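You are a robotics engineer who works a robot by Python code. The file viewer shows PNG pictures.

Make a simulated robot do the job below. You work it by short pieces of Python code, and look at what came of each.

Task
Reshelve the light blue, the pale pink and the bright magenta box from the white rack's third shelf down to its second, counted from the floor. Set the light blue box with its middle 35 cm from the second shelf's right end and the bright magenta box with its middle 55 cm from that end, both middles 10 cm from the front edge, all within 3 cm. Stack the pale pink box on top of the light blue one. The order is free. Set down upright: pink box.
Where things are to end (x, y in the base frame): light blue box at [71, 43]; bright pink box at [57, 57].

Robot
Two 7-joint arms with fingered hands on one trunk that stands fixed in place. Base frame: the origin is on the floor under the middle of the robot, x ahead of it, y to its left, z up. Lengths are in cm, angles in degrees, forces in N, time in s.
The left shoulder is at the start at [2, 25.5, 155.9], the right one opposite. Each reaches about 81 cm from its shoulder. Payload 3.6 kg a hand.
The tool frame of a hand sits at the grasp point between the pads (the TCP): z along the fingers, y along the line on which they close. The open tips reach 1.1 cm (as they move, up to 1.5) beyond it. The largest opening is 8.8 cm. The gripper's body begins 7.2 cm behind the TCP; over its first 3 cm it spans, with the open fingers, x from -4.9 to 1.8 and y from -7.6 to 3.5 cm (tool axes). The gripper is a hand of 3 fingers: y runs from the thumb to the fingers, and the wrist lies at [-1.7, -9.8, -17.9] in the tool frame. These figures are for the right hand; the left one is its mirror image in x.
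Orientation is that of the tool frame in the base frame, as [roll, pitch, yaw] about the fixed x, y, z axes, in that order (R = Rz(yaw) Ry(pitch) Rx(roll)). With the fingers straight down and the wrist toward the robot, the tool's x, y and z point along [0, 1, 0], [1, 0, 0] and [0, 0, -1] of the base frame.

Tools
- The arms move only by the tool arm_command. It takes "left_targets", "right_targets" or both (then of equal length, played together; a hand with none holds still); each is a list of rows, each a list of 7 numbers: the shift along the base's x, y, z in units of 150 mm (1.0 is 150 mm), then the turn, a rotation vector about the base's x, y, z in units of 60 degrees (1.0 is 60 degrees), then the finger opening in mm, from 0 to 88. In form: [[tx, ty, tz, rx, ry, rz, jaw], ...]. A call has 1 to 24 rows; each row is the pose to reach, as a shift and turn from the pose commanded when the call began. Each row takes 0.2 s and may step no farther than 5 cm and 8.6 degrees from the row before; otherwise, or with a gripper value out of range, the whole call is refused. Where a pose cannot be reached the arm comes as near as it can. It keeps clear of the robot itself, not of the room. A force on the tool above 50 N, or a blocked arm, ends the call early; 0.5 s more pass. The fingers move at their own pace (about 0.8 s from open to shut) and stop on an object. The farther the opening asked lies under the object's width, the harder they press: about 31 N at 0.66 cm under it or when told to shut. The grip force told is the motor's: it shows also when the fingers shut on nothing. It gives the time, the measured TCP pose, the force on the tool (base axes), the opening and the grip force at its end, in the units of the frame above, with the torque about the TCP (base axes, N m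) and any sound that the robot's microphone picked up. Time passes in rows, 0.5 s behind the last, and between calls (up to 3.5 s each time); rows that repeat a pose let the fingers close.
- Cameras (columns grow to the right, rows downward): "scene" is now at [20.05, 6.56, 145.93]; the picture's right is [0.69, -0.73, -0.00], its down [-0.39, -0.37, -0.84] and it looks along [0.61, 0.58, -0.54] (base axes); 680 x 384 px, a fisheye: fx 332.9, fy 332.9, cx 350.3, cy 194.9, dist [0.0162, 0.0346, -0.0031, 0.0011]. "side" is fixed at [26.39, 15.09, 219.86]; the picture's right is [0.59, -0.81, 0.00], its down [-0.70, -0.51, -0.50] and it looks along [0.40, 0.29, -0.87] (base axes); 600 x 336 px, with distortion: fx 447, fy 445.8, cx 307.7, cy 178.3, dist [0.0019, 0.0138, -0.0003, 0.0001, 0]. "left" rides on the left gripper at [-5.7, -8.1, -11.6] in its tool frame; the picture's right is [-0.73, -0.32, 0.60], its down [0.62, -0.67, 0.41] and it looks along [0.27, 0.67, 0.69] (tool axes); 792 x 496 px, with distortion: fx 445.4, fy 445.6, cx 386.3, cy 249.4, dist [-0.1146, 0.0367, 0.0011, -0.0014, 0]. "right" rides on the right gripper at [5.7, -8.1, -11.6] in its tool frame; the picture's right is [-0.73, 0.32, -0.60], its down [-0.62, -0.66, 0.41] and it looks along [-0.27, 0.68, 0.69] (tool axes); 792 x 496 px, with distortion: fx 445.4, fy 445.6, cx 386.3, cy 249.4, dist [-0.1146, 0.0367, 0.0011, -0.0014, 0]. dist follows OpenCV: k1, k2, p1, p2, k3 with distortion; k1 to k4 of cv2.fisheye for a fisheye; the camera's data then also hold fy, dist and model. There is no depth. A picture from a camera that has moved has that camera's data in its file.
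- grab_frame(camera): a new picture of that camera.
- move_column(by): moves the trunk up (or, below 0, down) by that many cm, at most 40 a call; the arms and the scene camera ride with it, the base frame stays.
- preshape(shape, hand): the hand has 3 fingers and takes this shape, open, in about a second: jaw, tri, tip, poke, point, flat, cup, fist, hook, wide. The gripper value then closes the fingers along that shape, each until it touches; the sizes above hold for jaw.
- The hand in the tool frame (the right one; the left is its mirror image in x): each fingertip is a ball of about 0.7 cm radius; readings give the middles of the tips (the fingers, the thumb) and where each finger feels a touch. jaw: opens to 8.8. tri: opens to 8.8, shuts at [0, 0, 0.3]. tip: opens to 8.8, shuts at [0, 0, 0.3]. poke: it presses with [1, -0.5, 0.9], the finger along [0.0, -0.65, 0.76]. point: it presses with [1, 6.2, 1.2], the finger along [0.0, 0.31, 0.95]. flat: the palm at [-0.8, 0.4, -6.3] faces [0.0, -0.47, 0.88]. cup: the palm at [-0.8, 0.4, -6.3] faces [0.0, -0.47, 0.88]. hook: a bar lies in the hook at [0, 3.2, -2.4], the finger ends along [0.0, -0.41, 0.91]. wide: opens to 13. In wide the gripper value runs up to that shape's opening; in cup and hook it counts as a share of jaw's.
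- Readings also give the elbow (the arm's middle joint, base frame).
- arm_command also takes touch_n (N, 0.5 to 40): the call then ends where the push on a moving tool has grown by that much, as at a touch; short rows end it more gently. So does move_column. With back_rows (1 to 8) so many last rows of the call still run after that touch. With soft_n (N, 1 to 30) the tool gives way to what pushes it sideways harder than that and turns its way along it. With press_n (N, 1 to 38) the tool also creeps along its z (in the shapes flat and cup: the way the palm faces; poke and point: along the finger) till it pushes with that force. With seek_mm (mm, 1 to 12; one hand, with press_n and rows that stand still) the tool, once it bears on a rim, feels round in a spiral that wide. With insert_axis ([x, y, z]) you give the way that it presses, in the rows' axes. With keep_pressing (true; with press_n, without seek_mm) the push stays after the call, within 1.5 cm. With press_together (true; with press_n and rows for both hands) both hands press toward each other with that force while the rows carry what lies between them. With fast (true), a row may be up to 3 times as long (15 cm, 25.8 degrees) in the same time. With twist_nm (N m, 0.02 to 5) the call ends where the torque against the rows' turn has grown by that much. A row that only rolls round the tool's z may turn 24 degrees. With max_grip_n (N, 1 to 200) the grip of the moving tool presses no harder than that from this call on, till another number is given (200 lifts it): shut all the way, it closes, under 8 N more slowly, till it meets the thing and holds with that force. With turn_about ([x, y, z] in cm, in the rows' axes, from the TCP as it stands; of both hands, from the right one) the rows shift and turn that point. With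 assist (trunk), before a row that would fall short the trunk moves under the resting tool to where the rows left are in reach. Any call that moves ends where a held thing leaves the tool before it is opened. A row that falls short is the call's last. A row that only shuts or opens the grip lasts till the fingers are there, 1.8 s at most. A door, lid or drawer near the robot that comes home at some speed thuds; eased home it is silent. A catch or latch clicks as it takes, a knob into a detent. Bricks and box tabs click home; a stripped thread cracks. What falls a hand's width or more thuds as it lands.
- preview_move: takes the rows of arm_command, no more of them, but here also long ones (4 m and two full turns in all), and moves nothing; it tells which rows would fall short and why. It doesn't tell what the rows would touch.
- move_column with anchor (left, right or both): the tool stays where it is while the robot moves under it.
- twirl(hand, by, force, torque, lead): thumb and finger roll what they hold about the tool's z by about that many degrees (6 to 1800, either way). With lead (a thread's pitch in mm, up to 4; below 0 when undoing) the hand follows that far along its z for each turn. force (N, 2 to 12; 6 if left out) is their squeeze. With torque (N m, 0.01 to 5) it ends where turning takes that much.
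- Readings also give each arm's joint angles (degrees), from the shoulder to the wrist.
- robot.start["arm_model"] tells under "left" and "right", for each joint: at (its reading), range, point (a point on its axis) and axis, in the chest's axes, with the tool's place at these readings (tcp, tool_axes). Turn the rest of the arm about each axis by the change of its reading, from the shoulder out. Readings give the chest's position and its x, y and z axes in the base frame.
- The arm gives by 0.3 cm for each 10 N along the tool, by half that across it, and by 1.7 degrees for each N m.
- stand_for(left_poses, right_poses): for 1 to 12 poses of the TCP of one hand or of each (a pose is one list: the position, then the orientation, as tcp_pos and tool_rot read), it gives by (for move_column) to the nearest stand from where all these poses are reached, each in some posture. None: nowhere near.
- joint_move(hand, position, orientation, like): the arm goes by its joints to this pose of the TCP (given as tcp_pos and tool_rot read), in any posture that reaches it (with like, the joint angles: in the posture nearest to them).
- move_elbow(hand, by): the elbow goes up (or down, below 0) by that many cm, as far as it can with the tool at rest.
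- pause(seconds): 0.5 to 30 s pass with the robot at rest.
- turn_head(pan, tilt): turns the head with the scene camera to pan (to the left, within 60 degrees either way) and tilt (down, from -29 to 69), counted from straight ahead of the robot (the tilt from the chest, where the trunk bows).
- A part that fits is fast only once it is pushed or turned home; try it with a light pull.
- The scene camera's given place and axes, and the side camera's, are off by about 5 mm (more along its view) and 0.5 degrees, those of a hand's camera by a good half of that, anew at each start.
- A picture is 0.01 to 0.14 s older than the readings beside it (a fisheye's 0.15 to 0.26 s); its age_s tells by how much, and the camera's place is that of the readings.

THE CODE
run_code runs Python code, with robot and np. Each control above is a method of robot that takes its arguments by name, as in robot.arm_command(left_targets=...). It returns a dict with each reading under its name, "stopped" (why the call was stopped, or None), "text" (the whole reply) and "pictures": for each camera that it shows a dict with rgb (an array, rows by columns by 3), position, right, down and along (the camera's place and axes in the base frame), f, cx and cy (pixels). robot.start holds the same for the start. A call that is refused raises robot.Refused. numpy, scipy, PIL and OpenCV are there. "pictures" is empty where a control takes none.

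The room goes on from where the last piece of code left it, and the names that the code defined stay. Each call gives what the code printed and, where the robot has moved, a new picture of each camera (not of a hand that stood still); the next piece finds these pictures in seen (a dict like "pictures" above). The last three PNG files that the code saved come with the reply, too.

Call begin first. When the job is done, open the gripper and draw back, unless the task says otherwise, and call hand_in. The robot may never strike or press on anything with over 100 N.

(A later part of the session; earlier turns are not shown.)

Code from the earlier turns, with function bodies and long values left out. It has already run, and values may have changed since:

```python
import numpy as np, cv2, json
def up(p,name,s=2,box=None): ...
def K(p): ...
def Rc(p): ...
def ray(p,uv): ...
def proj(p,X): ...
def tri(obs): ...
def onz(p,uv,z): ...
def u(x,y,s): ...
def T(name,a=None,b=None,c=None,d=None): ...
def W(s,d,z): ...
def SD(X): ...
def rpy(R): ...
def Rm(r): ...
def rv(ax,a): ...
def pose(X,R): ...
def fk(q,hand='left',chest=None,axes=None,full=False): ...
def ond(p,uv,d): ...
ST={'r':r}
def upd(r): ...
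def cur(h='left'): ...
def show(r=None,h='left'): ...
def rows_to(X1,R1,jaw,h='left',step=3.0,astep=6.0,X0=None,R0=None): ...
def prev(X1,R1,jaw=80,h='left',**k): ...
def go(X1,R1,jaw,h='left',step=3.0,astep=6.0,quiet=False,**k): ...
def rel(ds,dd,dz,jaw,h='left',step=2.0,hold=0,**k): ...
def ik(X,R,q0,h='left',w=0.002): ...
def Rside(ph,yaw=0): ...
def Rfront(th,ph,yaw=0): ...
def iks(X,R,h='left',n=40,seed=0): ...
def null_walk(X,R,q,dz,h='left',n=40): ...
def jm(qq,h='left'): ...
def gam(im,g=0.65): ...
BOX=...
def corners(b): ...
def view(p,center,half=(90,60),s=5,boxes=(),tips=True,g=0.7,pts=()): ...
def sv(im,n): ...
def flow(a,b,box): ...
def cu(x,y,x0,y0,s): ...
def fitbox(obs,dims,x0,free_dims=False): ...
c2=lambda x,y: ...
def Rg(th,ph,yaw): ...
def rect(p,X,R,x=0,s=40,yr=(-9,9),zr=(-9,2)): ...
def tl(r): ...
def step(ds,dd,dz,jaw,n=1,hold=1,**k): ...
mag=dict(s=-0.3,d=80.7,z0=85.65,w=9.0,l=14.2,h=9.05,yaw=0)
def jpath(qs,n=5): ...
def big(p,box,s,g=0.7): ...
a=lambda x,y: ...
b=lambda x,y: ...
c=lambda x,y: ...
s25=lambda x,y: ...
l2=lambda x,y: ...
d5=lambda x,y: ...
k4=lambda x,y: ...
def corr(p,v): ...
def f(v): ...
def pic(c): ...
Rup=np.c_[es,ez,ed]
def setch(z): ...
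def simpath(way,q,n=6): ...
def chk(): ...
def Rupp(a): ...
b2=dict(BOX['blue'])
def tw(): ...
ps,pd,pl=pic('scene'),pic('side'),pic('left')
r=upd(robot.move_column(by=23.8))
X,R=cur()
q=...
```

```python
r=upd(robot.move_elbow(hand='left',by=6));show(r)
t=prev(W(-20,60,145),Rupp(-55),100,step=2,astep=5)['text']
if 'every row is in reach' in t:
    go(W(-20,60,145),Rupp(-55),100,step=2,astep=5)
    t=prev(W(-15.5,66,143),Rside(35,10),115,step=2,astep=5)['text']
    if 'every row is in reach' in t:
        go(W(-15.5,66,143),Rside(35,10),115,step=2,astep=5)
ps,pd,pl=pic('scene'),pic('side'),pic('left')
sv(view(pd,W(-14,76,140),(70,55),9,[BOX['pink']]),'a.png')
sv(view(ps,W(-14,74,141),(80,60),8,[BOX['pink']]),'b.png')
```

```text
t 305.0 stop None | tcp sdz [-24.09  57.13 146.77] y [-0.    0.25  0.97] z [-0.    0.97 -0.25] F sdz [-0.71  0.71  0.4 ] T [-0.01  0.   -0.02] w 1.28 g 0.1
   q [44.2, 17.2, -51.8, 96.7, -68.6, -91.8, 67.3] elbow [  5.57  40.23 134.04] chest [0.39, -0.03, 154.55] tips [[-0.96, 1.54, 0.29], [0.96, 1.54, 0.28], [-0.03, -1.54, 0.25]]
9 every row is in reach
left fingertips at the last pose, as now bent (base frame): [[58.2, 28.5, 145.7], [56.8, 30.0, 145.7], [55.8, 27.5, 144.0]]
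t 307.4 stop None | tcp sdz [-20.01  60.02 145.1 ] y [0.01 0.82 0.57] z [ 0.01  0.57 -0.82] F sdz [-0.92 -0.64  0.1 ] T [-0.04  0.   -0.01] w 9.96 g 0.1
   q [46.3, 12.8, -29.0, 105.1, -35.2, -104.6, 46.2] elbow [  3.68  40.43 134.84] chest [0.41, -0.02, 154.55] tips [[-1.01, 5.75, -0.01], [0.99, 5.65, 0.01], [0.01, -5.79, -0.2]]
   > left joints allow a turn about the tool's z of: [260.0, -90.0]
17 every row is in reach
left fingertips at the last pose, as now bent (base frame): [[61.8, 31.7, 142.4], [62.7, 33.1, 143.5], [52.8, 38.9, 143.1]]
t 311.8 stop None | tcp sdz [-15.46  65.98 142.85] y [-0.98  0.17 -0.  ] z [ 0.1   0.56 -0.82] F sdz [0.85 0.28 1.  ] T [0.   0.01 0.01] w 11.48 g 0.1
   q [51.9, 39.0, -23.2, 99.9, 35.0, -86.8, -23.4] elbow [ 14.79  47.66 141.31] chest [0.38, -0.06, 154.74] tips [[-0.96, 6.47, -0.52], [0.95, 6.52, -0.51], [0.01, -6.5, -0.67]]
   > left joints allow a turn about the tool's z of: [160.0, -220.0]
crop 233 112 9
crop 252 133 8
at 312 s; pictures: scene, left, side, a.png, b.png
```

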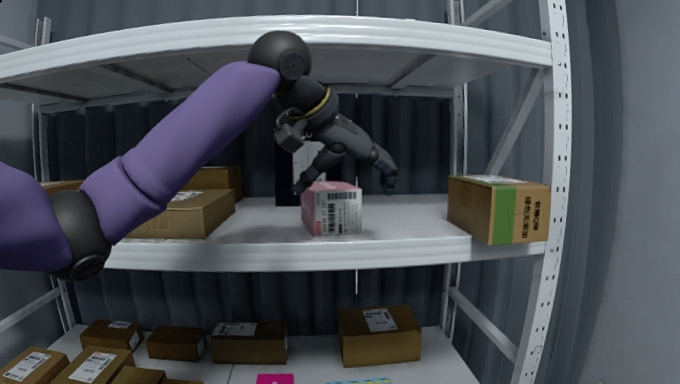

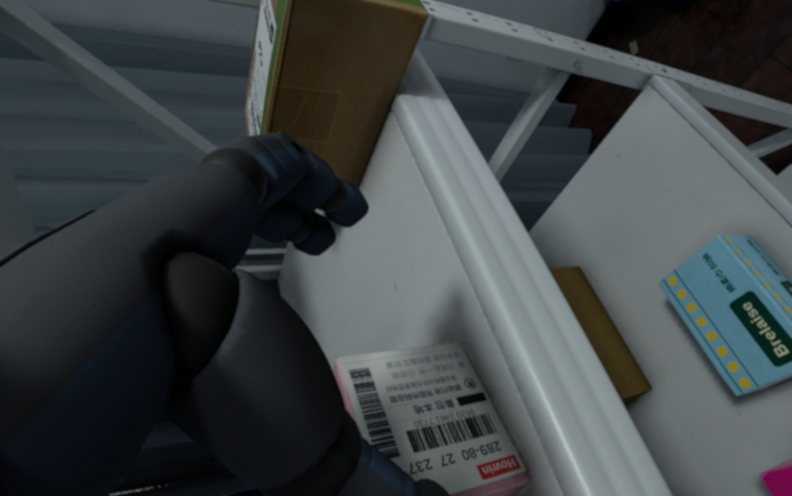

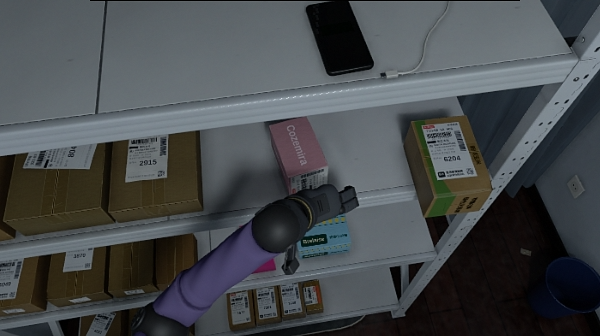

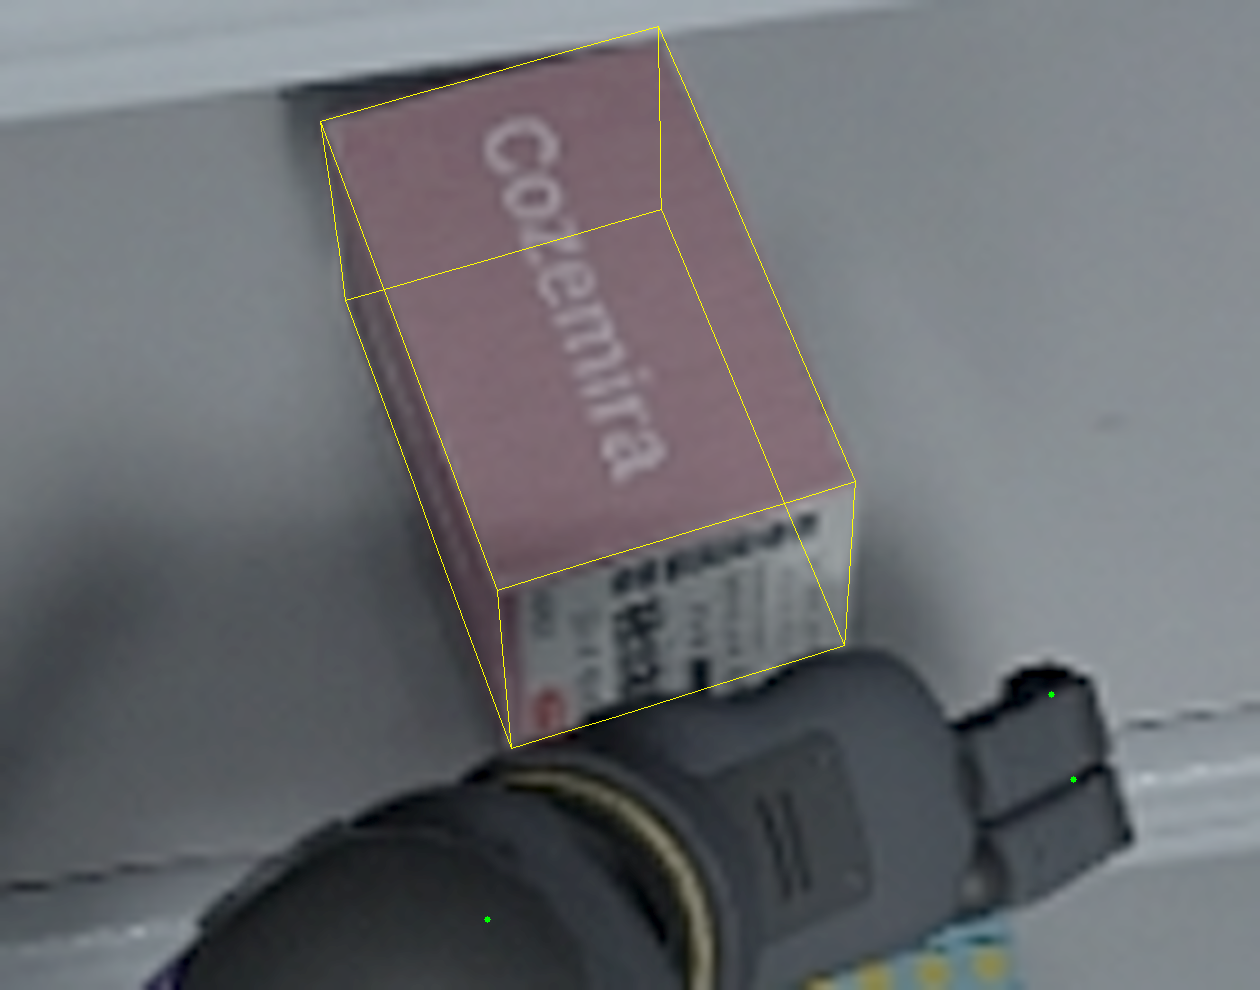

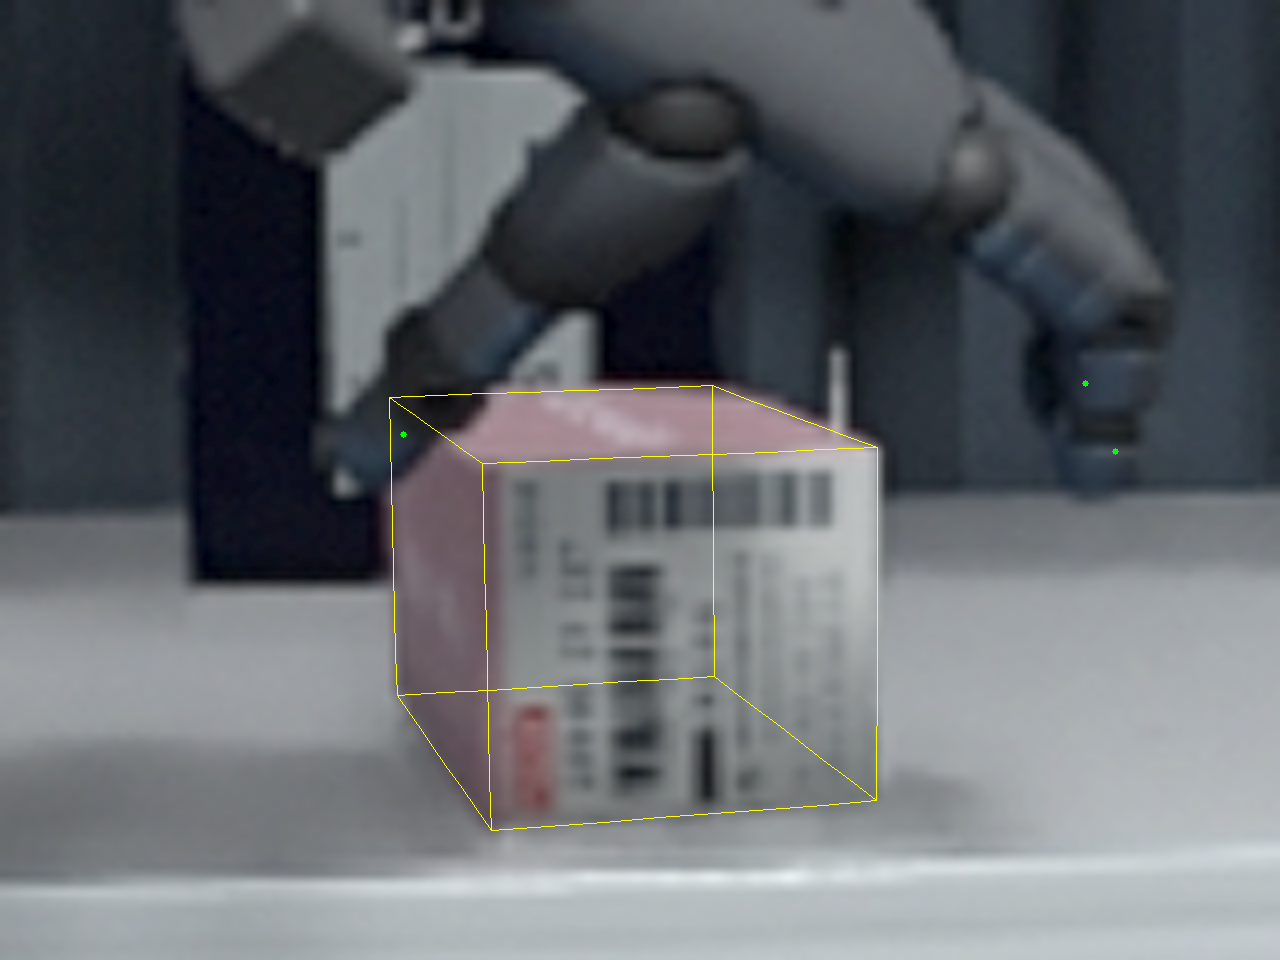

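```python
Rp=Rside(35,10)
r=go(W(-13.3,80.6,142.2),Rp,115,step=1.2,touch_n=3)
if r['stopped'] is None:
    r=go(W(-13.3,80.6,140.5),Rp,112,step=0.5,touch_n=2.5)
    if r['left_tcp_pos'][2]<141:
        step(0,0,0,98,1,1,max_grip_n=20)
        r=step(0,0,0,40,1,3);show(r);tw()
```

```text
t 318.1 stop None | tcp sdz [-13.32  80.65 142.14] y [-0.98  0.17 -0.  ] z [ 0.1   0.56 -0.82] F sdz [0.   0.42 0.2 ] T [-0.01 -0.02  0.02] w 11.48 g 0.0
   q [65.2, 36.6, -23.0, 60.4, 41.0, -69.1, -48.5] elbow [ 11.62  49.38 146.33] chest [0.41, -0.04, 154.74] tips [[-0.96, 6.47, -0.52], [0.95, 6.52, -0.51], [0.01, -6.5, -0.67]]
   > left joints allow a turn about the tool's z of: [30.0, -140.0]
t 319.3 stop None | tcp sdz [-13.34  80.44 140.55] y [-0.98  0.17 -0.  ] z [ 0.1   0.56 -0.82] F sdz [0.64 0.49 0.4 ] T [ 0.01 -0.06  0.  ] w 11.2 g 0.0
   q [63.0, 36.8, -22.8, 61.1, 41.0, -67.5, -48.2] elbow [ 12.07  48.91 145.4 ] chest [0.41, -0.04, 154.74] tips [[-1.01, 6.27, -0.4], [1.09, 6.29, -0.35], [0.02, -6.32, -0.6]]
   > left joints allow a turn about the tool's z of: [30.0, -140.0]
   touch None tips [[-1.06, 5.54, 0.06], [0.98, 5.51, 0.11], [0.09, -5.56, -0.16]] w 9.57 g 0.0 F [-0.46  0.02  0.37] z 140.7 None
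   touch [[-0.99, 4.35, -1.18], [0.94, 4.37, -0.98], [-0.34, -4.29, -1.75]] tips [[-0.99, 4.88, 0.31], [1.02, 4.89, 0.33], [0.06, -5.02, -0.06]] w 8.85 g 19.4 F [-0.37  0.74  1.63] z 140.68 None
t 322.4 stop None | tcp sdz [-13.32  80.51 140.68] y [-0.99  0.17  0.  ] z [ 0.09  0.57 -0.82] F sdz [-0.85  1.7   2.6 ] T [0.06 0.06 0.  ] w 8.85 g 19.4
   q [63.1, 36.8, -22.7, 60.9, 41.2, -67.4, -48.6] elbow [ 12.03  49.12 145.63] chest [0.41, -0.05, 154.74] tips [[-0.99, 4.88, 0.31], [1.02, 4.89, 0.33], [0.06, -5.02, -0.06]]
   > left_touch: [[-0.99, 4.35, -1.18], [0.94, 4.37, -0.98], [-0.34, -4.29, -1.75]]
   > left joints allow a turn about the tool's z of: [30.0, -140.0]
   touch at [array([-17.86,  79.77, 141.08]), array([-17.59,  81.45, 142.03]), array([ -9.31,  78.53, 141.91])]
at 322 s; pictures: scene, left, side
```

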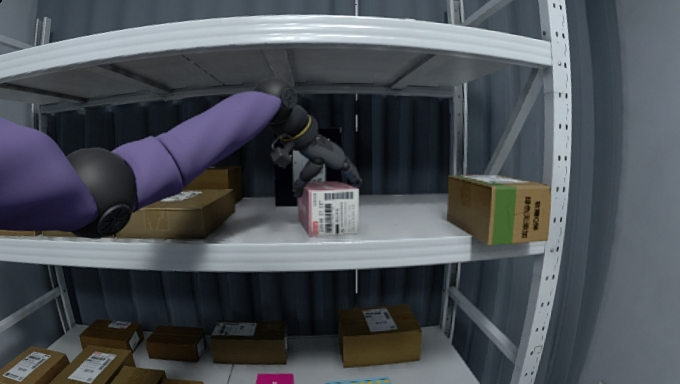

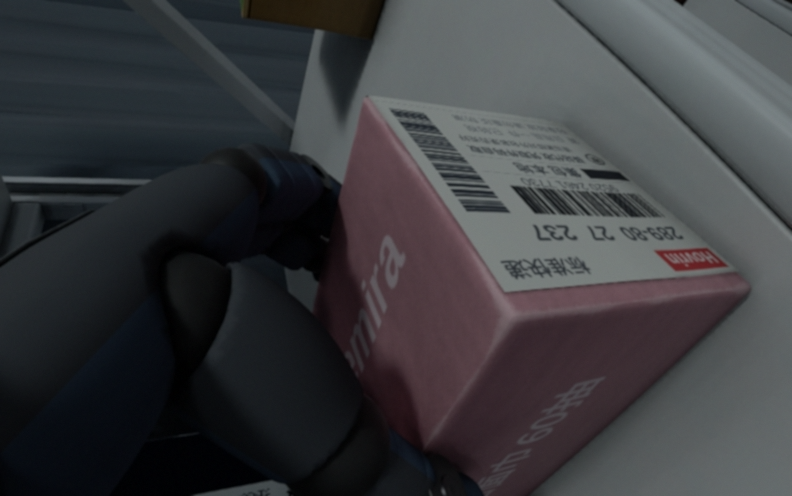

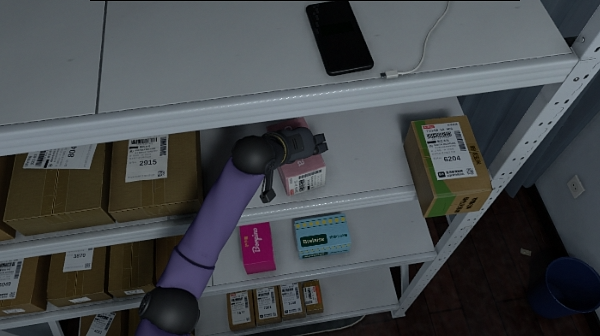

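```python
pl0=pic('left');MB=[(490,190,690,275),(345,230,415,370)]
step(0,0,0.8,40,2,2);chk()
r=go(W(-17,76.5,141.2),Rside(35,4),40,step=0.6,astep=1.2);chk();tl(r)
if r['stopped'] is None:
    r=go(W(-19.8,73.3,141.15),Rside(35,0),40,step=0.5,astep=1.0);chk();tl(r)
pd=pic('side');p2=dict(BOX['pink']);p2.update(s=-19.8,d=73.4,yaw=0,z0=134.4,w=8.65)
sv(view(pd,W(-20,73,140),(70,55),9,[p2]),'a.png')
```

```text
touch [[-1.04, 4.72, -1.52], [0.93, 4.69, -0.99], [-0.2, -3.92, -1.69]] tips [[-1.09, 5.2, 0.23], [0.97, 5.16, 0.14], [-0.02, -4.92, 0.05]] w 8.33 g 20.2 F [ 0.06 -0.05 -2.08] z 141.48 None
   flow [(-7, -11, 0.94), (-2, -9, 0.98)]
t 326.5 stop None | tcp sdz [-17.1   76.49 141.09] y [-1.    0.07  0.  ] z [ 0.04  0.57 -0.82] F sdz [-0.28 -0.42 -1.1 ] T [-0.02  0.02  0.03] w 8.32 g 20.5
   q [61.5, 34.9, -23.6, 68.0, 42.2, -70.5, -47.2] elbow [ 11.11  48.61 144.55] chest [0.68, 0.05, 154.71] tips [[-1.02, 5.24, 0.28], [0.99, 5.24, 0.23], [-0.02, -4.92, 0.05]]
   > left_touch: [[-0.97, 4.68, -1.45], [0.95, 4.65, -1.07], [-0.15, -3.99, -1.69]]
   > left joints allow a turn about the tool's z of: [40.0, -150.0]
   flow [(-6, -9, 0.92), (-2, -8, 0.96)]
   touch [[-0.97, 4.68, -1.45], [0.95, 4.65, -1.07], [-0.15, -3.99, -1.69]] tips [[-1.02, 5.24, 0.28], [0.99, 5.24, 0.23], [-0.02, -4.92, 0.05]] w 8.32 g 20.5 F [-0.28 -0.42 -1.1 ] z 141.09 None
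t 328.8 stop None | tcp sdz [-19.86  73.19 141.28] y [-1. -0.  0.] z [-0.    0.57 -0.82] F sdz [ 0.14 -0.14 -3.4 ] T [ 0.01 -0.02 -0.01] w 7.99 g 19.7
   q [60.4, 33.2, -24.6, 72.8, 42.8, -72.4, -46.0] elbow [ 10.74  48.13 143.7 ] chest [0.66, 0.05, 154.71] tips [[-0.98, 5.03, 0.31], [0.96, 5.16, 0.28], [-0.01, -5.03, 0.14]]
   > left_touch: [[-0.98, 4.61, -1.4], [0.91, 4.55, -1.01], [-0.14, -4.1, -1.7]]
   > left joints allow a turn about the tool's z of: [50.0, -160.0]
   flow [(-5, -7, 0.94), (-1, -7, 0.94)]
   touch [[-0.98, 4.61, -1.4], [0.91, 4.55, -1.01], [-0.14, -4.1, -1.7]] tips [[-0.98, 5.03, 0.31], [0.96, 5.16, 0.28], [-0.01, -5.03, 0.14]] w 7.99 g 19.7 F [ 0.14 -0.14 -3.4 ] z 141.28 None
crop 264 120 9
at 329 s; pictures: scene, left, side, a.png
```

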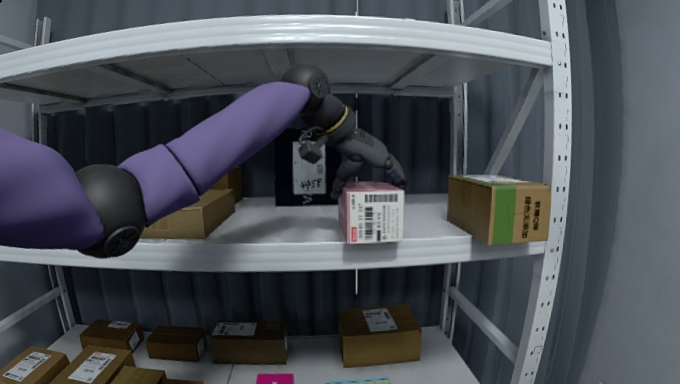

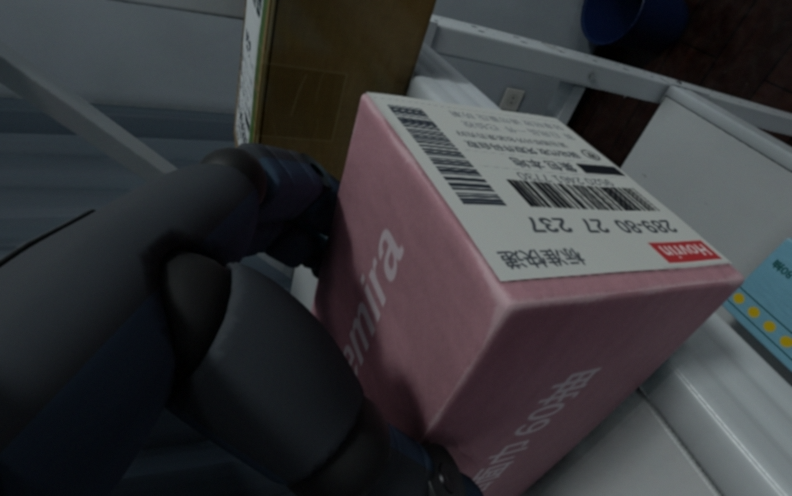

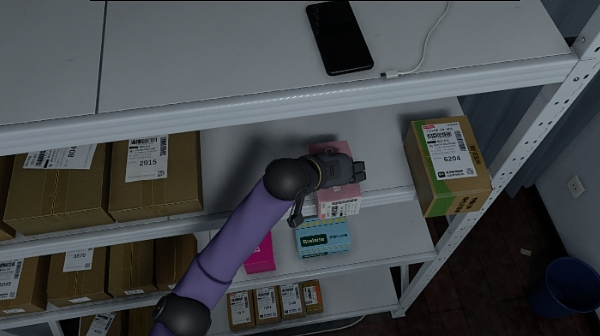

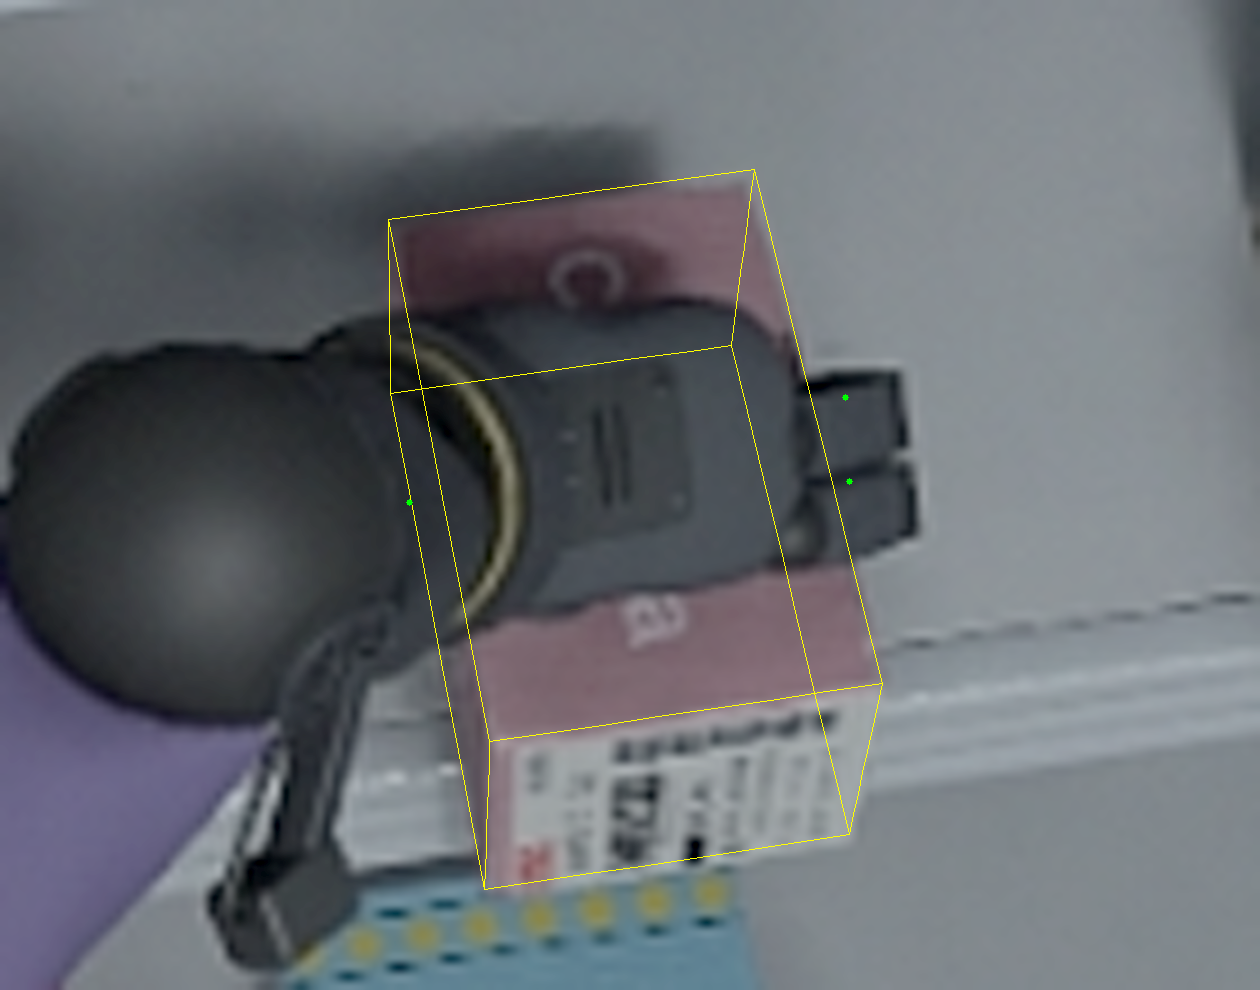

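```python
for i in range(5):
    r=step(0,0,-0.25,40,1,3)
    if r['left_mean force'][2]>-0.3: break
step(0,0,0,40,1,3,max_grip_n=6)
step(0,0,0,115,1,2,max_grip_n=20)
rel(0,0,3.0,115,step=1.0)
go(W(-19,60,145),Rside(35,0),110,step=1.5)
```

```text
touch [[-0.99, 4.62, -1.43], [0.93, 4.64, -1.07], [-0.18, -4.02, -1.68]] tips [[-0.98, 5.03, 0.31], [0.96, 5.16, 0.28], [-0.01, -5.03, 0.14]] w 7.99 g 19.9 F [-0.28  0.16 -2.08] z 141.01 None
   touch [[-0.98, 4.66, -1.4], [0.88, 4.57, -1.0], [-0.23, -4.11, -1.77]] tips [[-0.98, 5.03, 0.31], [0.96, 5.16, 0.28], [-0.01, -5.03, 0.14]] w 7.99 g 20.4 F [-0.01  0.33 -2.09] z 140.78 None
   touch [[-0.96, 4.61, -1.46], [0.86, 4.54, -0.98], [-0.2, -4.13, -1.73]] tips [[-0.98, 5.03, 0.31], [0.96, 5.16, 0.28], [0.15, -4.99, 0.12]] w 8.01 g 19.7 F [-0.13  0.42  1.21] z 140.63 None
   touch [[-1.0, 4.32, -1.17], [0.92, 4.37, -0.94], [-0.33, -4.42, -1.81]] tips [[-0.98, 4.79, 0.39], [1.03, 4.77, 0.44], [-0.01, -5.3, -0.16]] w 9.02 g 5.9 F [-1.18  0.6   2.77] z 140.68 None
   touch None tips [[-0.97, 6.45, -0.5], [0.99, 6.5, -0.47], [-0.04, -6.51, -0.69]] w 11.54 g 0.0 F [-0.04 -0.49  0.13] z 140.62 None
t 336.6 stop None | tcp sdz [-19.72  73.32 143.59] y [-1.   -0.01 -0.  ] z [-0.    0.57 -0.82] F sdz [ 0.42 -0.42 -0.2 ] T [0.03 0.01 0.01] w 11.54 g 0.0
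   q [63.5, 33.0, -24.7, 71.8, 43.2, -74.7, -46.4] elbow [  9.59  48.38 145.1 ] chest [0.53, 0.13, 154.58] tips [[-0.97, 6.45, -0.5], [0.99, 6.5, -0.47], [-0.04, -6.51, -0.69]]
   > left joints allow a turn about the tool's z of: [50.0, -160.0]
t 339.0 stop None | tcp sdz [-18.94  59.98 144.99] y [-1.  0. -0.] z [ 0.    0.58 -0.82] F sdz [-0.85  0.28 -0.3 ] T [ 0.01  0.02 -0.02] w 10.96 g 0.1
   q [54.4, 35.1, -25.3, 105.9, 38.9, -91.0, -24.3] elbow [ 12.36  47.63 141.8 ] chest [0.51, 0.12, 154.58] tips [[-1.09, 6.24, -0.29], [1.02, 6.3, -0.33], [-0.13, -6.3, -0.43]]
   > left joints allow a turn about the tool's z of: [170.0, -180.0]
at 339 s; pictures: scene, left, side
```

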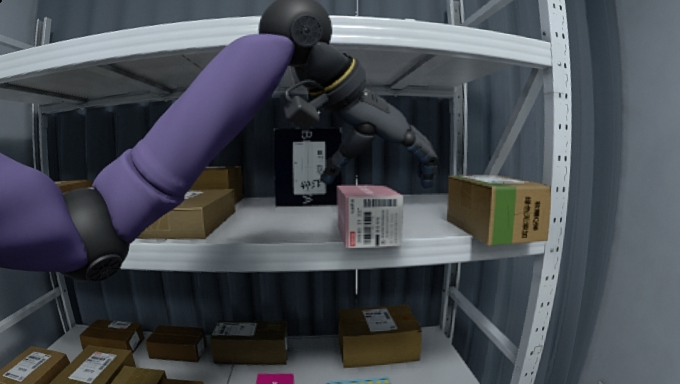

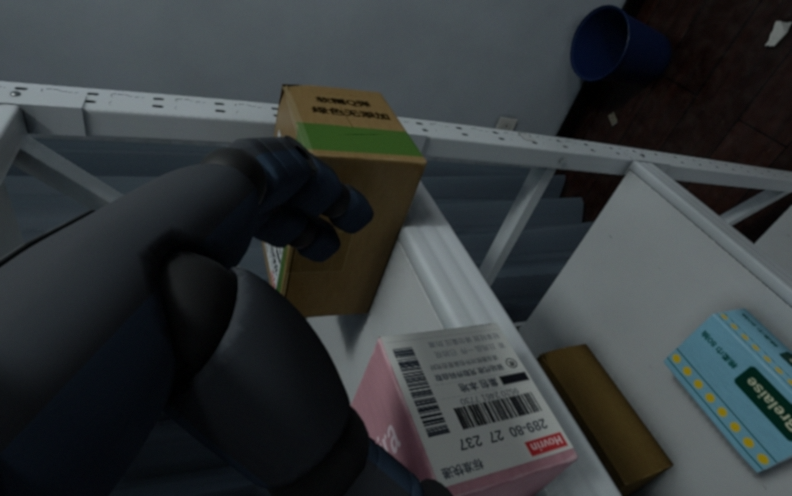

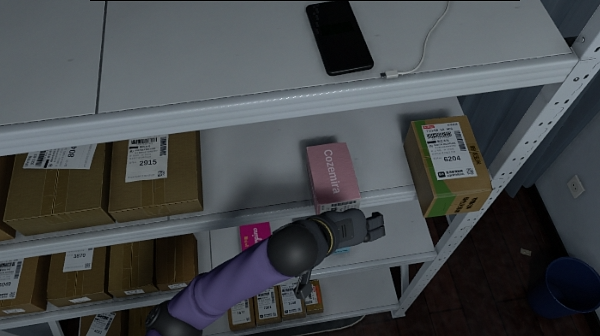

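```python
ok=lambda *a,**k:'every row is in reach' in prev(*a,**k)['text']
if ok(W(-20,58,147),Rupp(-55),104,step=2,astep=5):
    go(W(-20,58,147),Rupp(-55),104,step=2,astep=5)
    if ok(W(-20,58.5,151),Rup,104,step=2,astep=5):
        go(W(-20,58.5,151),Rup,104,step=2,astep=5)
        r=upd(robot.move_column(by=-12));show(r)
        r=upd(robot.move_elbow(hand='left',by=-3));show(r)
        go(W(-19.75,64.3,137.6),Rup,104,step=1.2)
ps,pd,pl=pic('scene'),pic('side'),pic('left')
p2.update(s=-19.75,d=73.35,z0=133.96,h=7.85)
sv(view(pd,W(-20,70,138),(70,55),8,[p2]),'a.png')
sv(view(pl,W(-20,67,138),(390,240),2,[p2],g=0.55),'b.png')
```

```text
18 every row is in reach
left fingertips at the last pose, as now bent (base frame): [[59.4, 29.5, 150.7], [58.0, 31.0, 150.7], [51.5, 22.9, 143.7]]
t 343.2 stop None | tcp sdz [-20.35  57.98 146.95] y [0.   0.82 0.57] z [ 0.    0.57 -0.82] F sdz [-0.07  0.49  0.5 ] T [-0.01  0.01 -0.01] w 10.36 g 0.0
   q [47.8, 11.1, -30.2, 107.8, -36.7, -108.4, 44.0] elbow [  2.28  39.74 135.9 ] chest [0.5, 0.06, 154.62] tips [[-0.97, 5.92, -0.17], [0.97, 5.92, -0.15], [-0.04, -5.87, -0.25]]
   > left joints allow a turn about the tool's z of: [260.0, -70.0]
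12 every row is in reach
left fingertips at the last pose, as now bent (base frame): [[56.0, 26.6, 156.9], [54.6, 28.0, 156.9], [55.1, 27.2, 145.1]]
t 346.1 stop None | tcp sdz [-19.67  58.48 150.89] y [-0.01 -0.01  1.  ] z [-0.01  1.    0.01] F sdz [-0.49 -0.21  0.3 ] T [-0.01 -0.03  0.01] w 10.36 g 0.1
   q [40.6, 25.4, -48.5, 102.1, -79.5, -84.1, 70.3] elbow [ 10.51  42.07 133.88] chest [0.46, 0.07, 154.54] tips [[-0.97, 5.92, -0.17], [0.97, 5.92, -0.15], [-0.04, -5.87, -0.25]]
   > left joints allow a turn about the tool's z of: [260.0, -130.0]
t 348.1 stop None | tcp sdz [-19.8   58.44 139.  ] y [-0.01 -0.    1.  ] z [-0.  1.  0.] F sdz [ 0.71  0.14 -0.5 ] T [-0.05  0.01 -0.02] w 10.36 g 0.1
   q [29.9, 12.8, -30.4, 102.6, -92.2, -66.8, 68.7] elbow [  8.08  35.93 117.04] chest [0.74, -0.09, 142.71] tips [[-0.97, 5.92, -0.17], [0.97, 5.92, -0.15], [-0.04, -5.87, -0.25]]
t 349.1 stop None | tcp sdz [-19.83  58.43 138.96] y [-0.01 -0.    1.  ] z [-0.  1.  0.] F sdz [-0.14  0.    0.6 ] T [ 0.02  0.01 -0.01] w 10.36 g 0.0
   q [25.0, 2.5, -19.8, 102.7, -101.8, -54.6, 70.2] elbow [  5.85  30.78 115.38] chest [0.72, -0.13, 142.57] tips [[-0.97, 5.92, -0.17], [0.97, 5.92, -0.15], [-0.04, -5.87, -0.25]]
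t 350.7 stop None | tcp sdz [-19.75  64.34 137.74] y [ 0. -0.  1.] z [0. 1. 0.] F sdz [0.14 0.71 0.7 ] T [ 0.   -0.01 -0.02] w 10.36 g 0.0
   q [31.8, 12.7, -23.9, 92.6, -94.9, -60.8, 78.7] elbow [  7.09  36.25 117.78] chest [0.68, 0.16, 142.59] tips [[-0.97, 5.92, -0.17], [0.97, 5.92, -0.15], [-0.04, -5.87, -0.25]]
   > left joints allow a turn about the tool's z of: [270.0, -120.0]
crop 266 137 8
crop 12 16 2
at 351 s; pictures: scene, right, left, side, a.png, b.png
```

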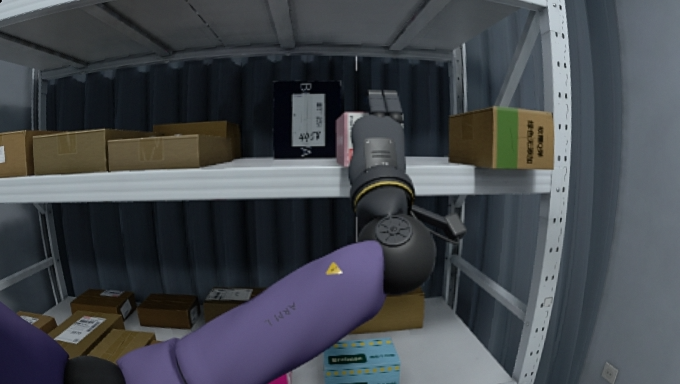

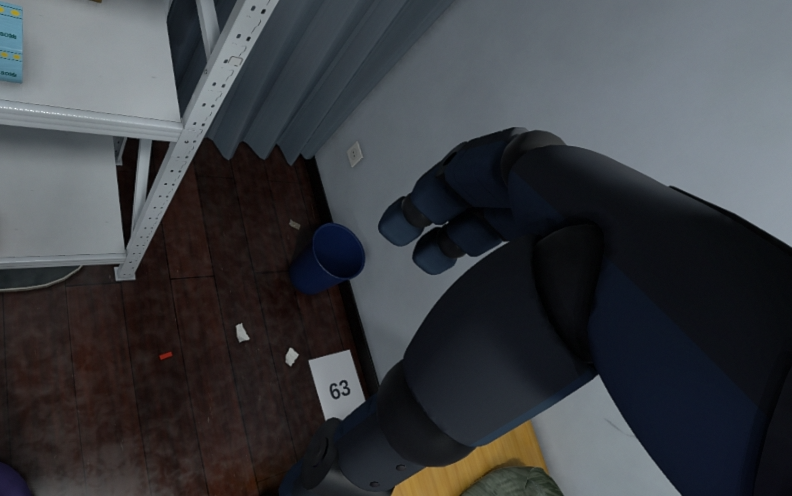

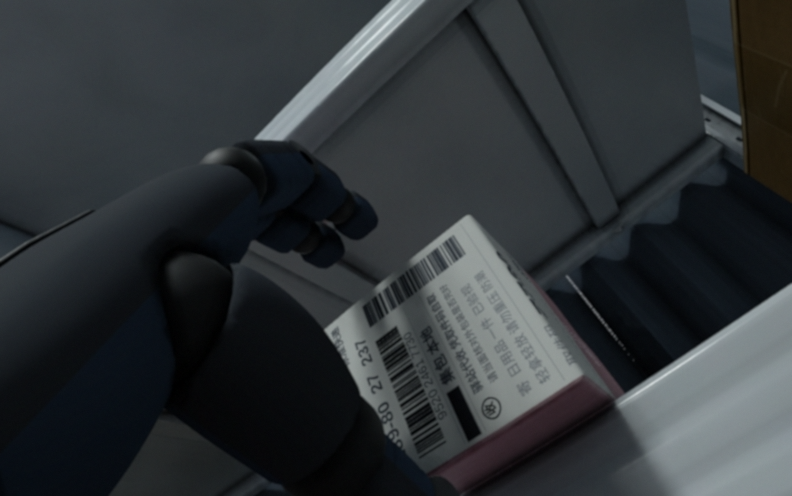

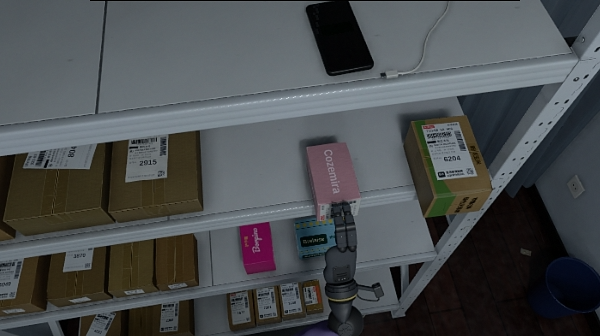

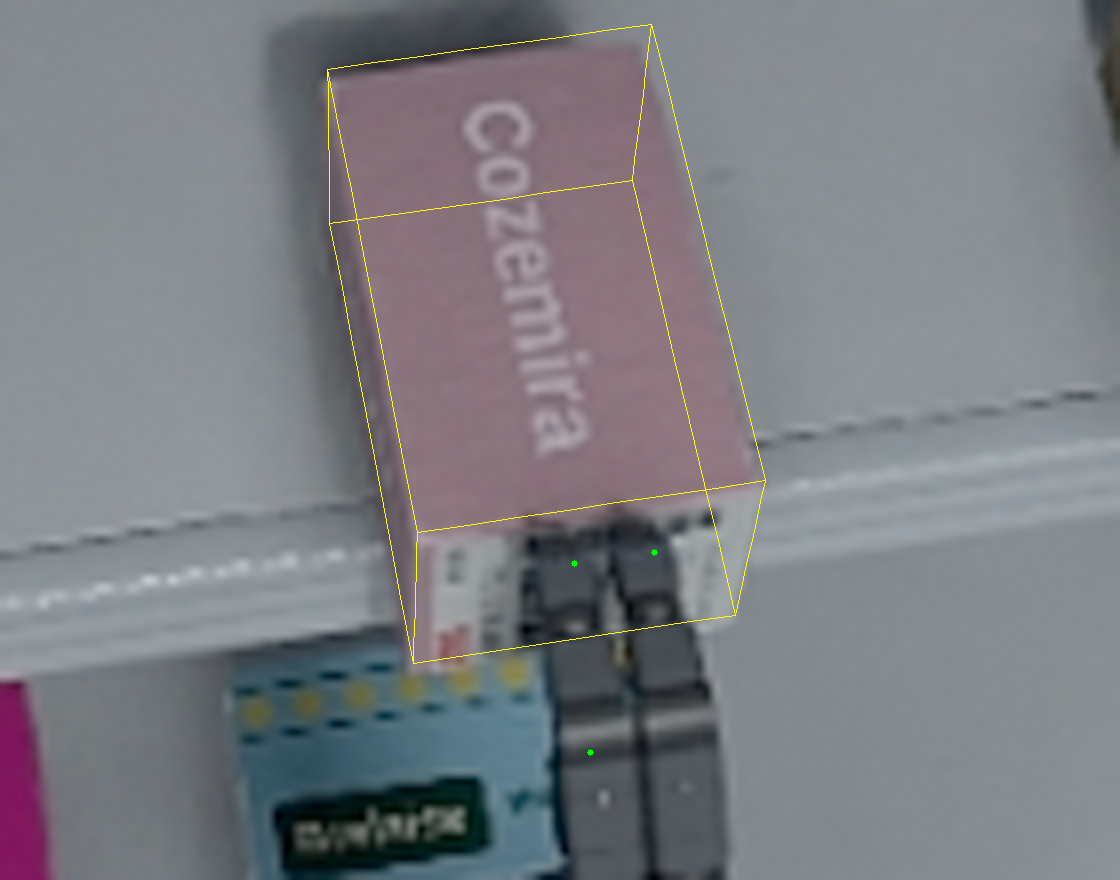

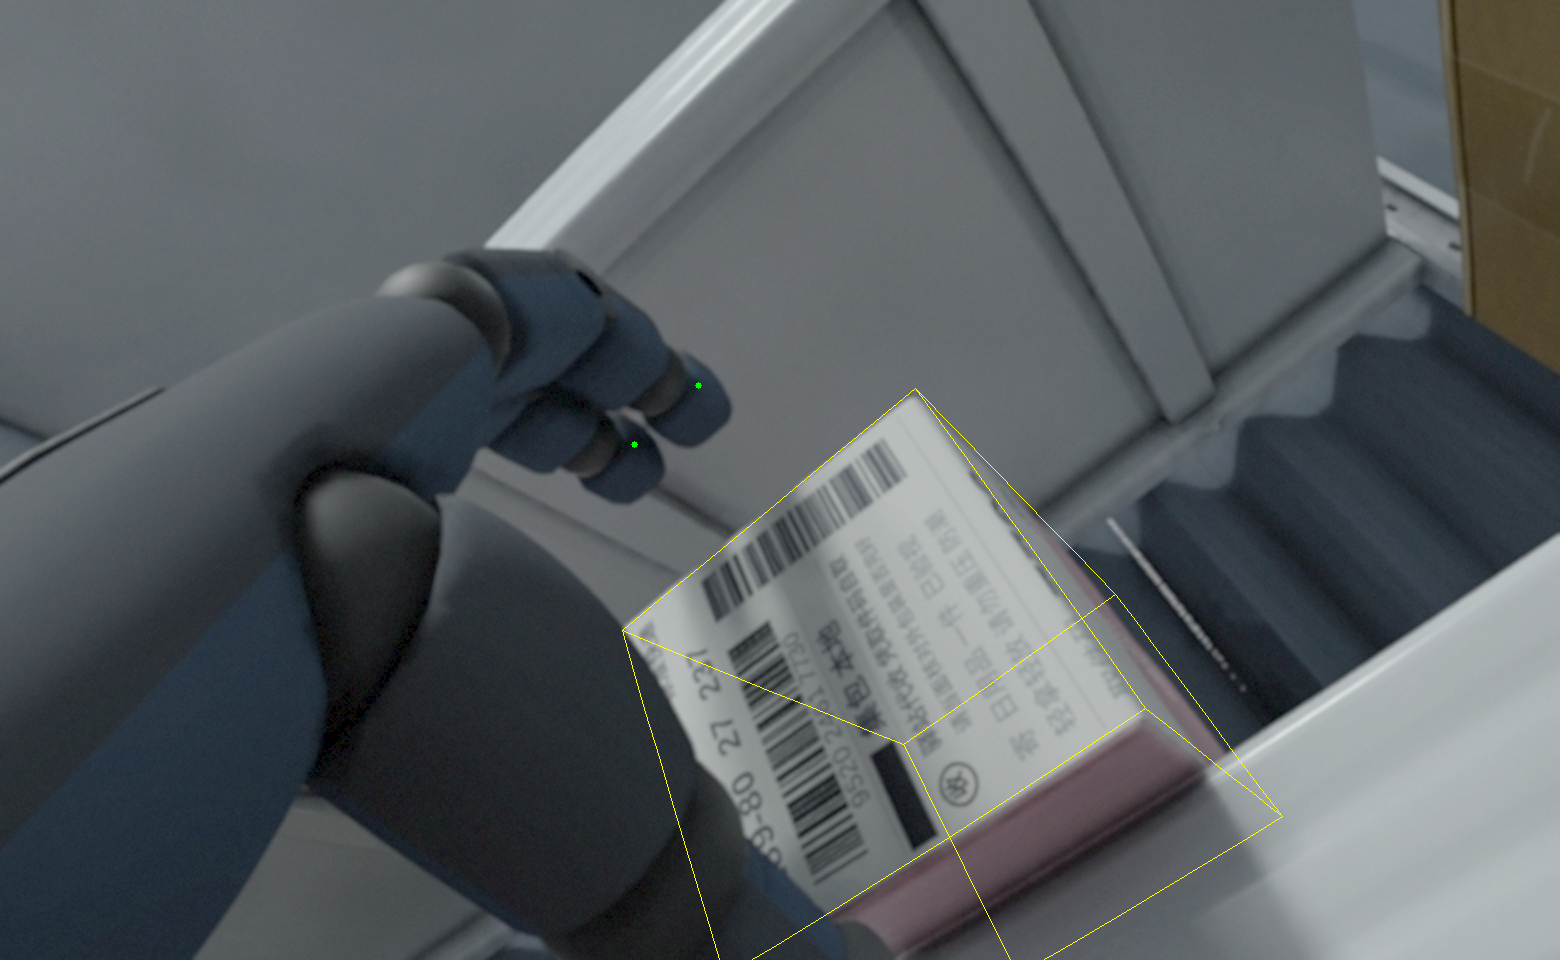

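```python
r=go(W(-19.65,68.45,137.6),Rup,104,step=0.6,touch_n=2.5)
if r['stopped'] is None:
    step(0,0,0,90,1,1,max_grip_n=20)
    r=step(0,0,0,40,1,4);show(r);tw()
    pl0=pic('left');MB=[(380,200,470,290),(400,290,520,400)]
    step(0,0,0.6,40,2,2);chk()
    step(0,0,0.9,40,3,2);chk()
    tl(upd(robot.pause(seconds=4)));chk();print(SD(ST['r']['left_ft_torque']))
```

```text
t 352.8 stop None | tcp sdz [-19.57  68.56 137.36] y [ 0. -0.  1.] z [-0.  1.  0.] F sdz [ 0.21  0.64 -0.3 ] T [ 0.01  0.   -0.02] w 10.36 g 0.1
   q [35.5, 14.8, -22.7, 85.1, -94.5, -59.0, 84.6] elbow [  7.47  38.31 119.21] chest [0.68, 0.16, 142.59] tips [[-0.97, 5.92, -0.17], [0.97, 5.92, -0.15], [-0.04, -5.87, -0.25]]
   > left joints allow a turn about the tool's z of: [290.0, -110.0]
   touch [[-0.99, 4.48, -1.58], [1.04, 4.44, -1.71], None] tips [[-0.93, 5.33, 0.3], [1.06, 5.21, 0.28], [0.09, -5.18, 0.06]] w 9.16 g 0.1 F [-0.19 -0.29  0.72] z 137.4 None
   touch [[-1.0, 4.47, -1.39], [0.96, 4.43, -1.42], [-0.13, -3.34, -1.98]] tips [[-1.0, 5.13, 0.23], [1.04, 5.12, 0.27], [-0.08, -3.98, 0.2]] w 6.81 g 19.5 F [ 0.25 -0.35  1.02] z 137.36 None
t 356.0 stop None | tcp sdz [-19.66  68.47 137.36] y [-0.   -0.01  1.  ] z [0.01 1.   0.01] F sdz [1.84 0.28 0.8 ] T [-0.18  0.04 -0.02] w 6.81 g 19.5
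   q [35.7, 14.7, -22.8, 84.7, -94.9, -59.4, 84.6] elbow [  7.27  38.52 119.51] chest [0.67, 0.15, 142.59] tips [[-1.0, 5.13, 0.23], [1.04, 5.12, 0.27], [-0.08, -3.98, 0.2]]
   > left_touch: [[-1.0, 4.47, -1.39], [0.96, 4.43, -1.42], [-0.13, -3.34, -1.98]]
   > left joints allow a turn about the tool's z of: [290.0, -110.0]
   touch at [array([-20.67,  67.06, 141.82]), array([-18.71,  67.02, 141.78]), array([-19.8 ,  66.51, 134.01])]
   touch [[-1.06, 4.46, -1.4], [1.02, 4.51, -1.4], [-0.11, -3.38, -2.02]] tips [[-1.0, 5.13, 0.23], [1.04, 5.12, 0.27], [-0.08, -3.98, 0.2]] w 6.9 g 20.0 F [-0.05  0.05 -1.92] z 138.0 None
   flow [(0, 0, 1.0), (0, 0, 1.0)]
   touch [[-0.94, 4.48, -1.39], [1.04, 4.51, -1.37], [-0.12, -3.42, -2.0]] tips [[-0.95, 5.01, 0.35], [1.0, 4.99, 0.31], [-0.02, -4.02, 0.27]] w 7.34 g 20.0 F [-0.25 -0.34 -1.69] z 139.01 None
   flow [(1, 3, 1.0), (0, 3, 1.0)]
   touch [[-1.01, 4.44, -1.45], [1.02, 4.54, -1.35], [-0.09, -3.46, -1.97]] tips [[-0.95, 5.01, 0.35], [1.0, 4.99, 0.31], [0.03, -4.06, 0.15]] w 7.22 g 19.6 F [-0.13 -0.06 -2.04] z 139.0 None
   flow [(1, 2, 1.0), (0, 2, 1.0)]
[0.11 0.01 0.02]
at 362 s; pictures: scene, left, side
```

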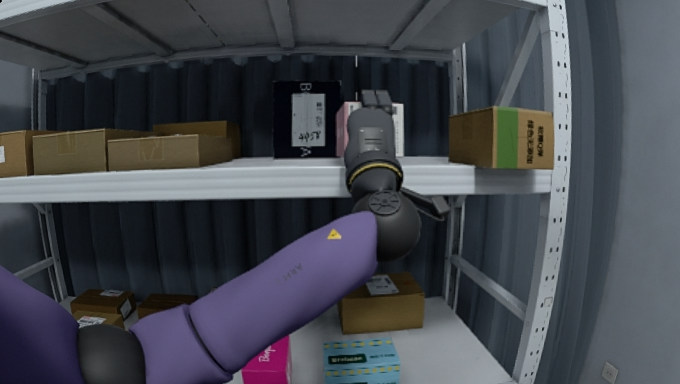

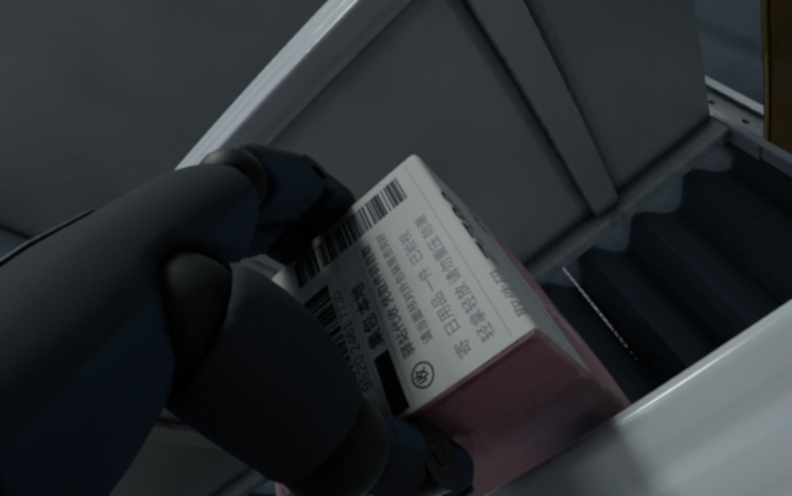

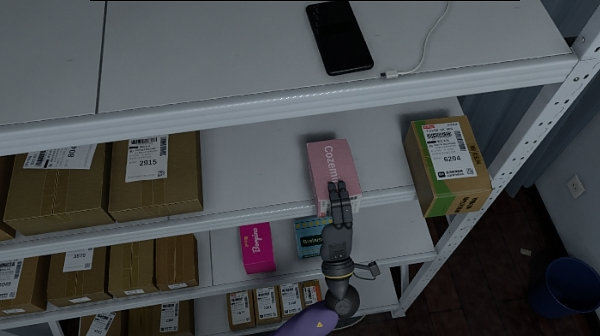

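```python
pl0=pic('left')
r=go(W(-20.5,65,141.5),Rupp(20),40,step=0.8,astep=2.5);chk()
if r['stopped'] is None:
    r=go(W(-23,54.5,143),Rupp(38),40,step=1.0,astep=2.5);chk()
X,R=cur();far=SD(X+R@np.array([0,-3.4,11.8]));print('far corner',far)
if r['stopped'] is None and far[1]<67:
    r=upd(robot.move_column(by=-18));show(r);chk()
    if r['stopped'] is None:
        r=upd(robot.move_column(by=-17.6));show(r);chk()
```

```text
t 364.4 stop None | tcp sdz [-20.48  65.04 141.53] y [ 0.   -0.34  0.94] z [0.   0.94 0.34] F sdz [-0.42  0.85 -1.9 ] T [ 0.05  0.04 -0.01] w 7.22 g 20.9
   q [39.7, 18.8, -31.3, 79.3, -111.8, -67.1, 97.2] elbow [  7.75  40.42 121.18] chest [0.71, 0.18, 142.59] tips [[-0.95, 5.01, 0.35], [1.0, 4.99, 0.31], [0.03, -4.06, 0.15]]
   > left_touch: [[-1.02, 4.56, -1.34], [1.0, 4.53, -1.4], [-0.04, -3.31, -2.0]]
   > left joints allow a turn about the tool's z of: [50.0, -90.0]
   flow [(0, 0, 0.99), (0, -1, 0.98)]
t 366.9 stop None | tcp sdz [-23.03  54.45 142.78] y [-0.   -0.62  0.78] z [-0.    0.78  0.62] F sdz [ 0.07  0.49 -2.7 ] T [ 0.05  0.02 -0.01] w 6.92 g 20.2
   q [40.0, 17.9, -41.4, 81.2, -127.5, -76.2, 96.0] elbow [  6.92  39.98 120.52] chest [0.7, 0.15, 142.59] tips [[-0.95, 5.01, 0.35], [1.0, 4.99, 0.31], [0.07, -3.99, 0.12]]
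   > left_touch: [[-1.0, 4.53, -1.32], [0.98, 4.43, -1.39], [-0.14, -3.38, -2.0]]
   > left joints allow a turn about the tool's z of: [60.0, -90.0]
   flow [(-1, -1, 0.69), (21, -17, 0.85)]
far corner [-23.09  65.82 147.43]
t 369.7 stop None | tcp sdz [-22.9   54.4  125.14] y [-0.   -0.62  0.78] z [-0.    0.78  0.62] F sdz [-0.28 -0.28 -2.2 ] T [ 0.1  -0.03  0.02] w 6.92 g 20.2
   q [43.8, 23.4, -47.6, 88.7, -121.3, -78.7, 89.4] elbow [  7.42  43.22 103.21] chest [3.01, 0.0, 124.68] tips [[-0.95, 5.01, 0.35], [1.0, 4.99, 0.31], [0.07, -3.99, 0.12]]
   > left_touch: [[-0.95, 4.51, -1.4], [0.93, 4.5, -1.44], [-0.11, -3.46, -2.02]]
   flow [(-1, -1, 0.63), (22, -17, 0.87)]
t 372.4 stop None | tcp sdz [-22.95  54.33 107.46] y [ 0.   -0.62  0.78] z [-0.    0.78  0.62] F sdz [-0.28  0.85 -2.  ] T [ 0.05 -0.01 -0.01] w 6.92 g 20.2
   q [44.7, 27.0, -46.1, 102.4, -122.5, -76.6, 83.0] elbow [ 7.16 45.92 83.55] chest [8.62, -0.05, 107.13] tips [[-0.95, 5.01, 0.35], [1.0, 4.99, 0.31], [0.07, -3.99, 0.12]]
   > left_touch: [[-1.04, 4.42, -1.36], [1.0, 4.46, -1.43], [-0.14, -3.39, -1.99]]
   flow [(-1, 0, 0.6), (21, -17, 0.81)]
at 372 s; pictures: scene, right, left, side
```

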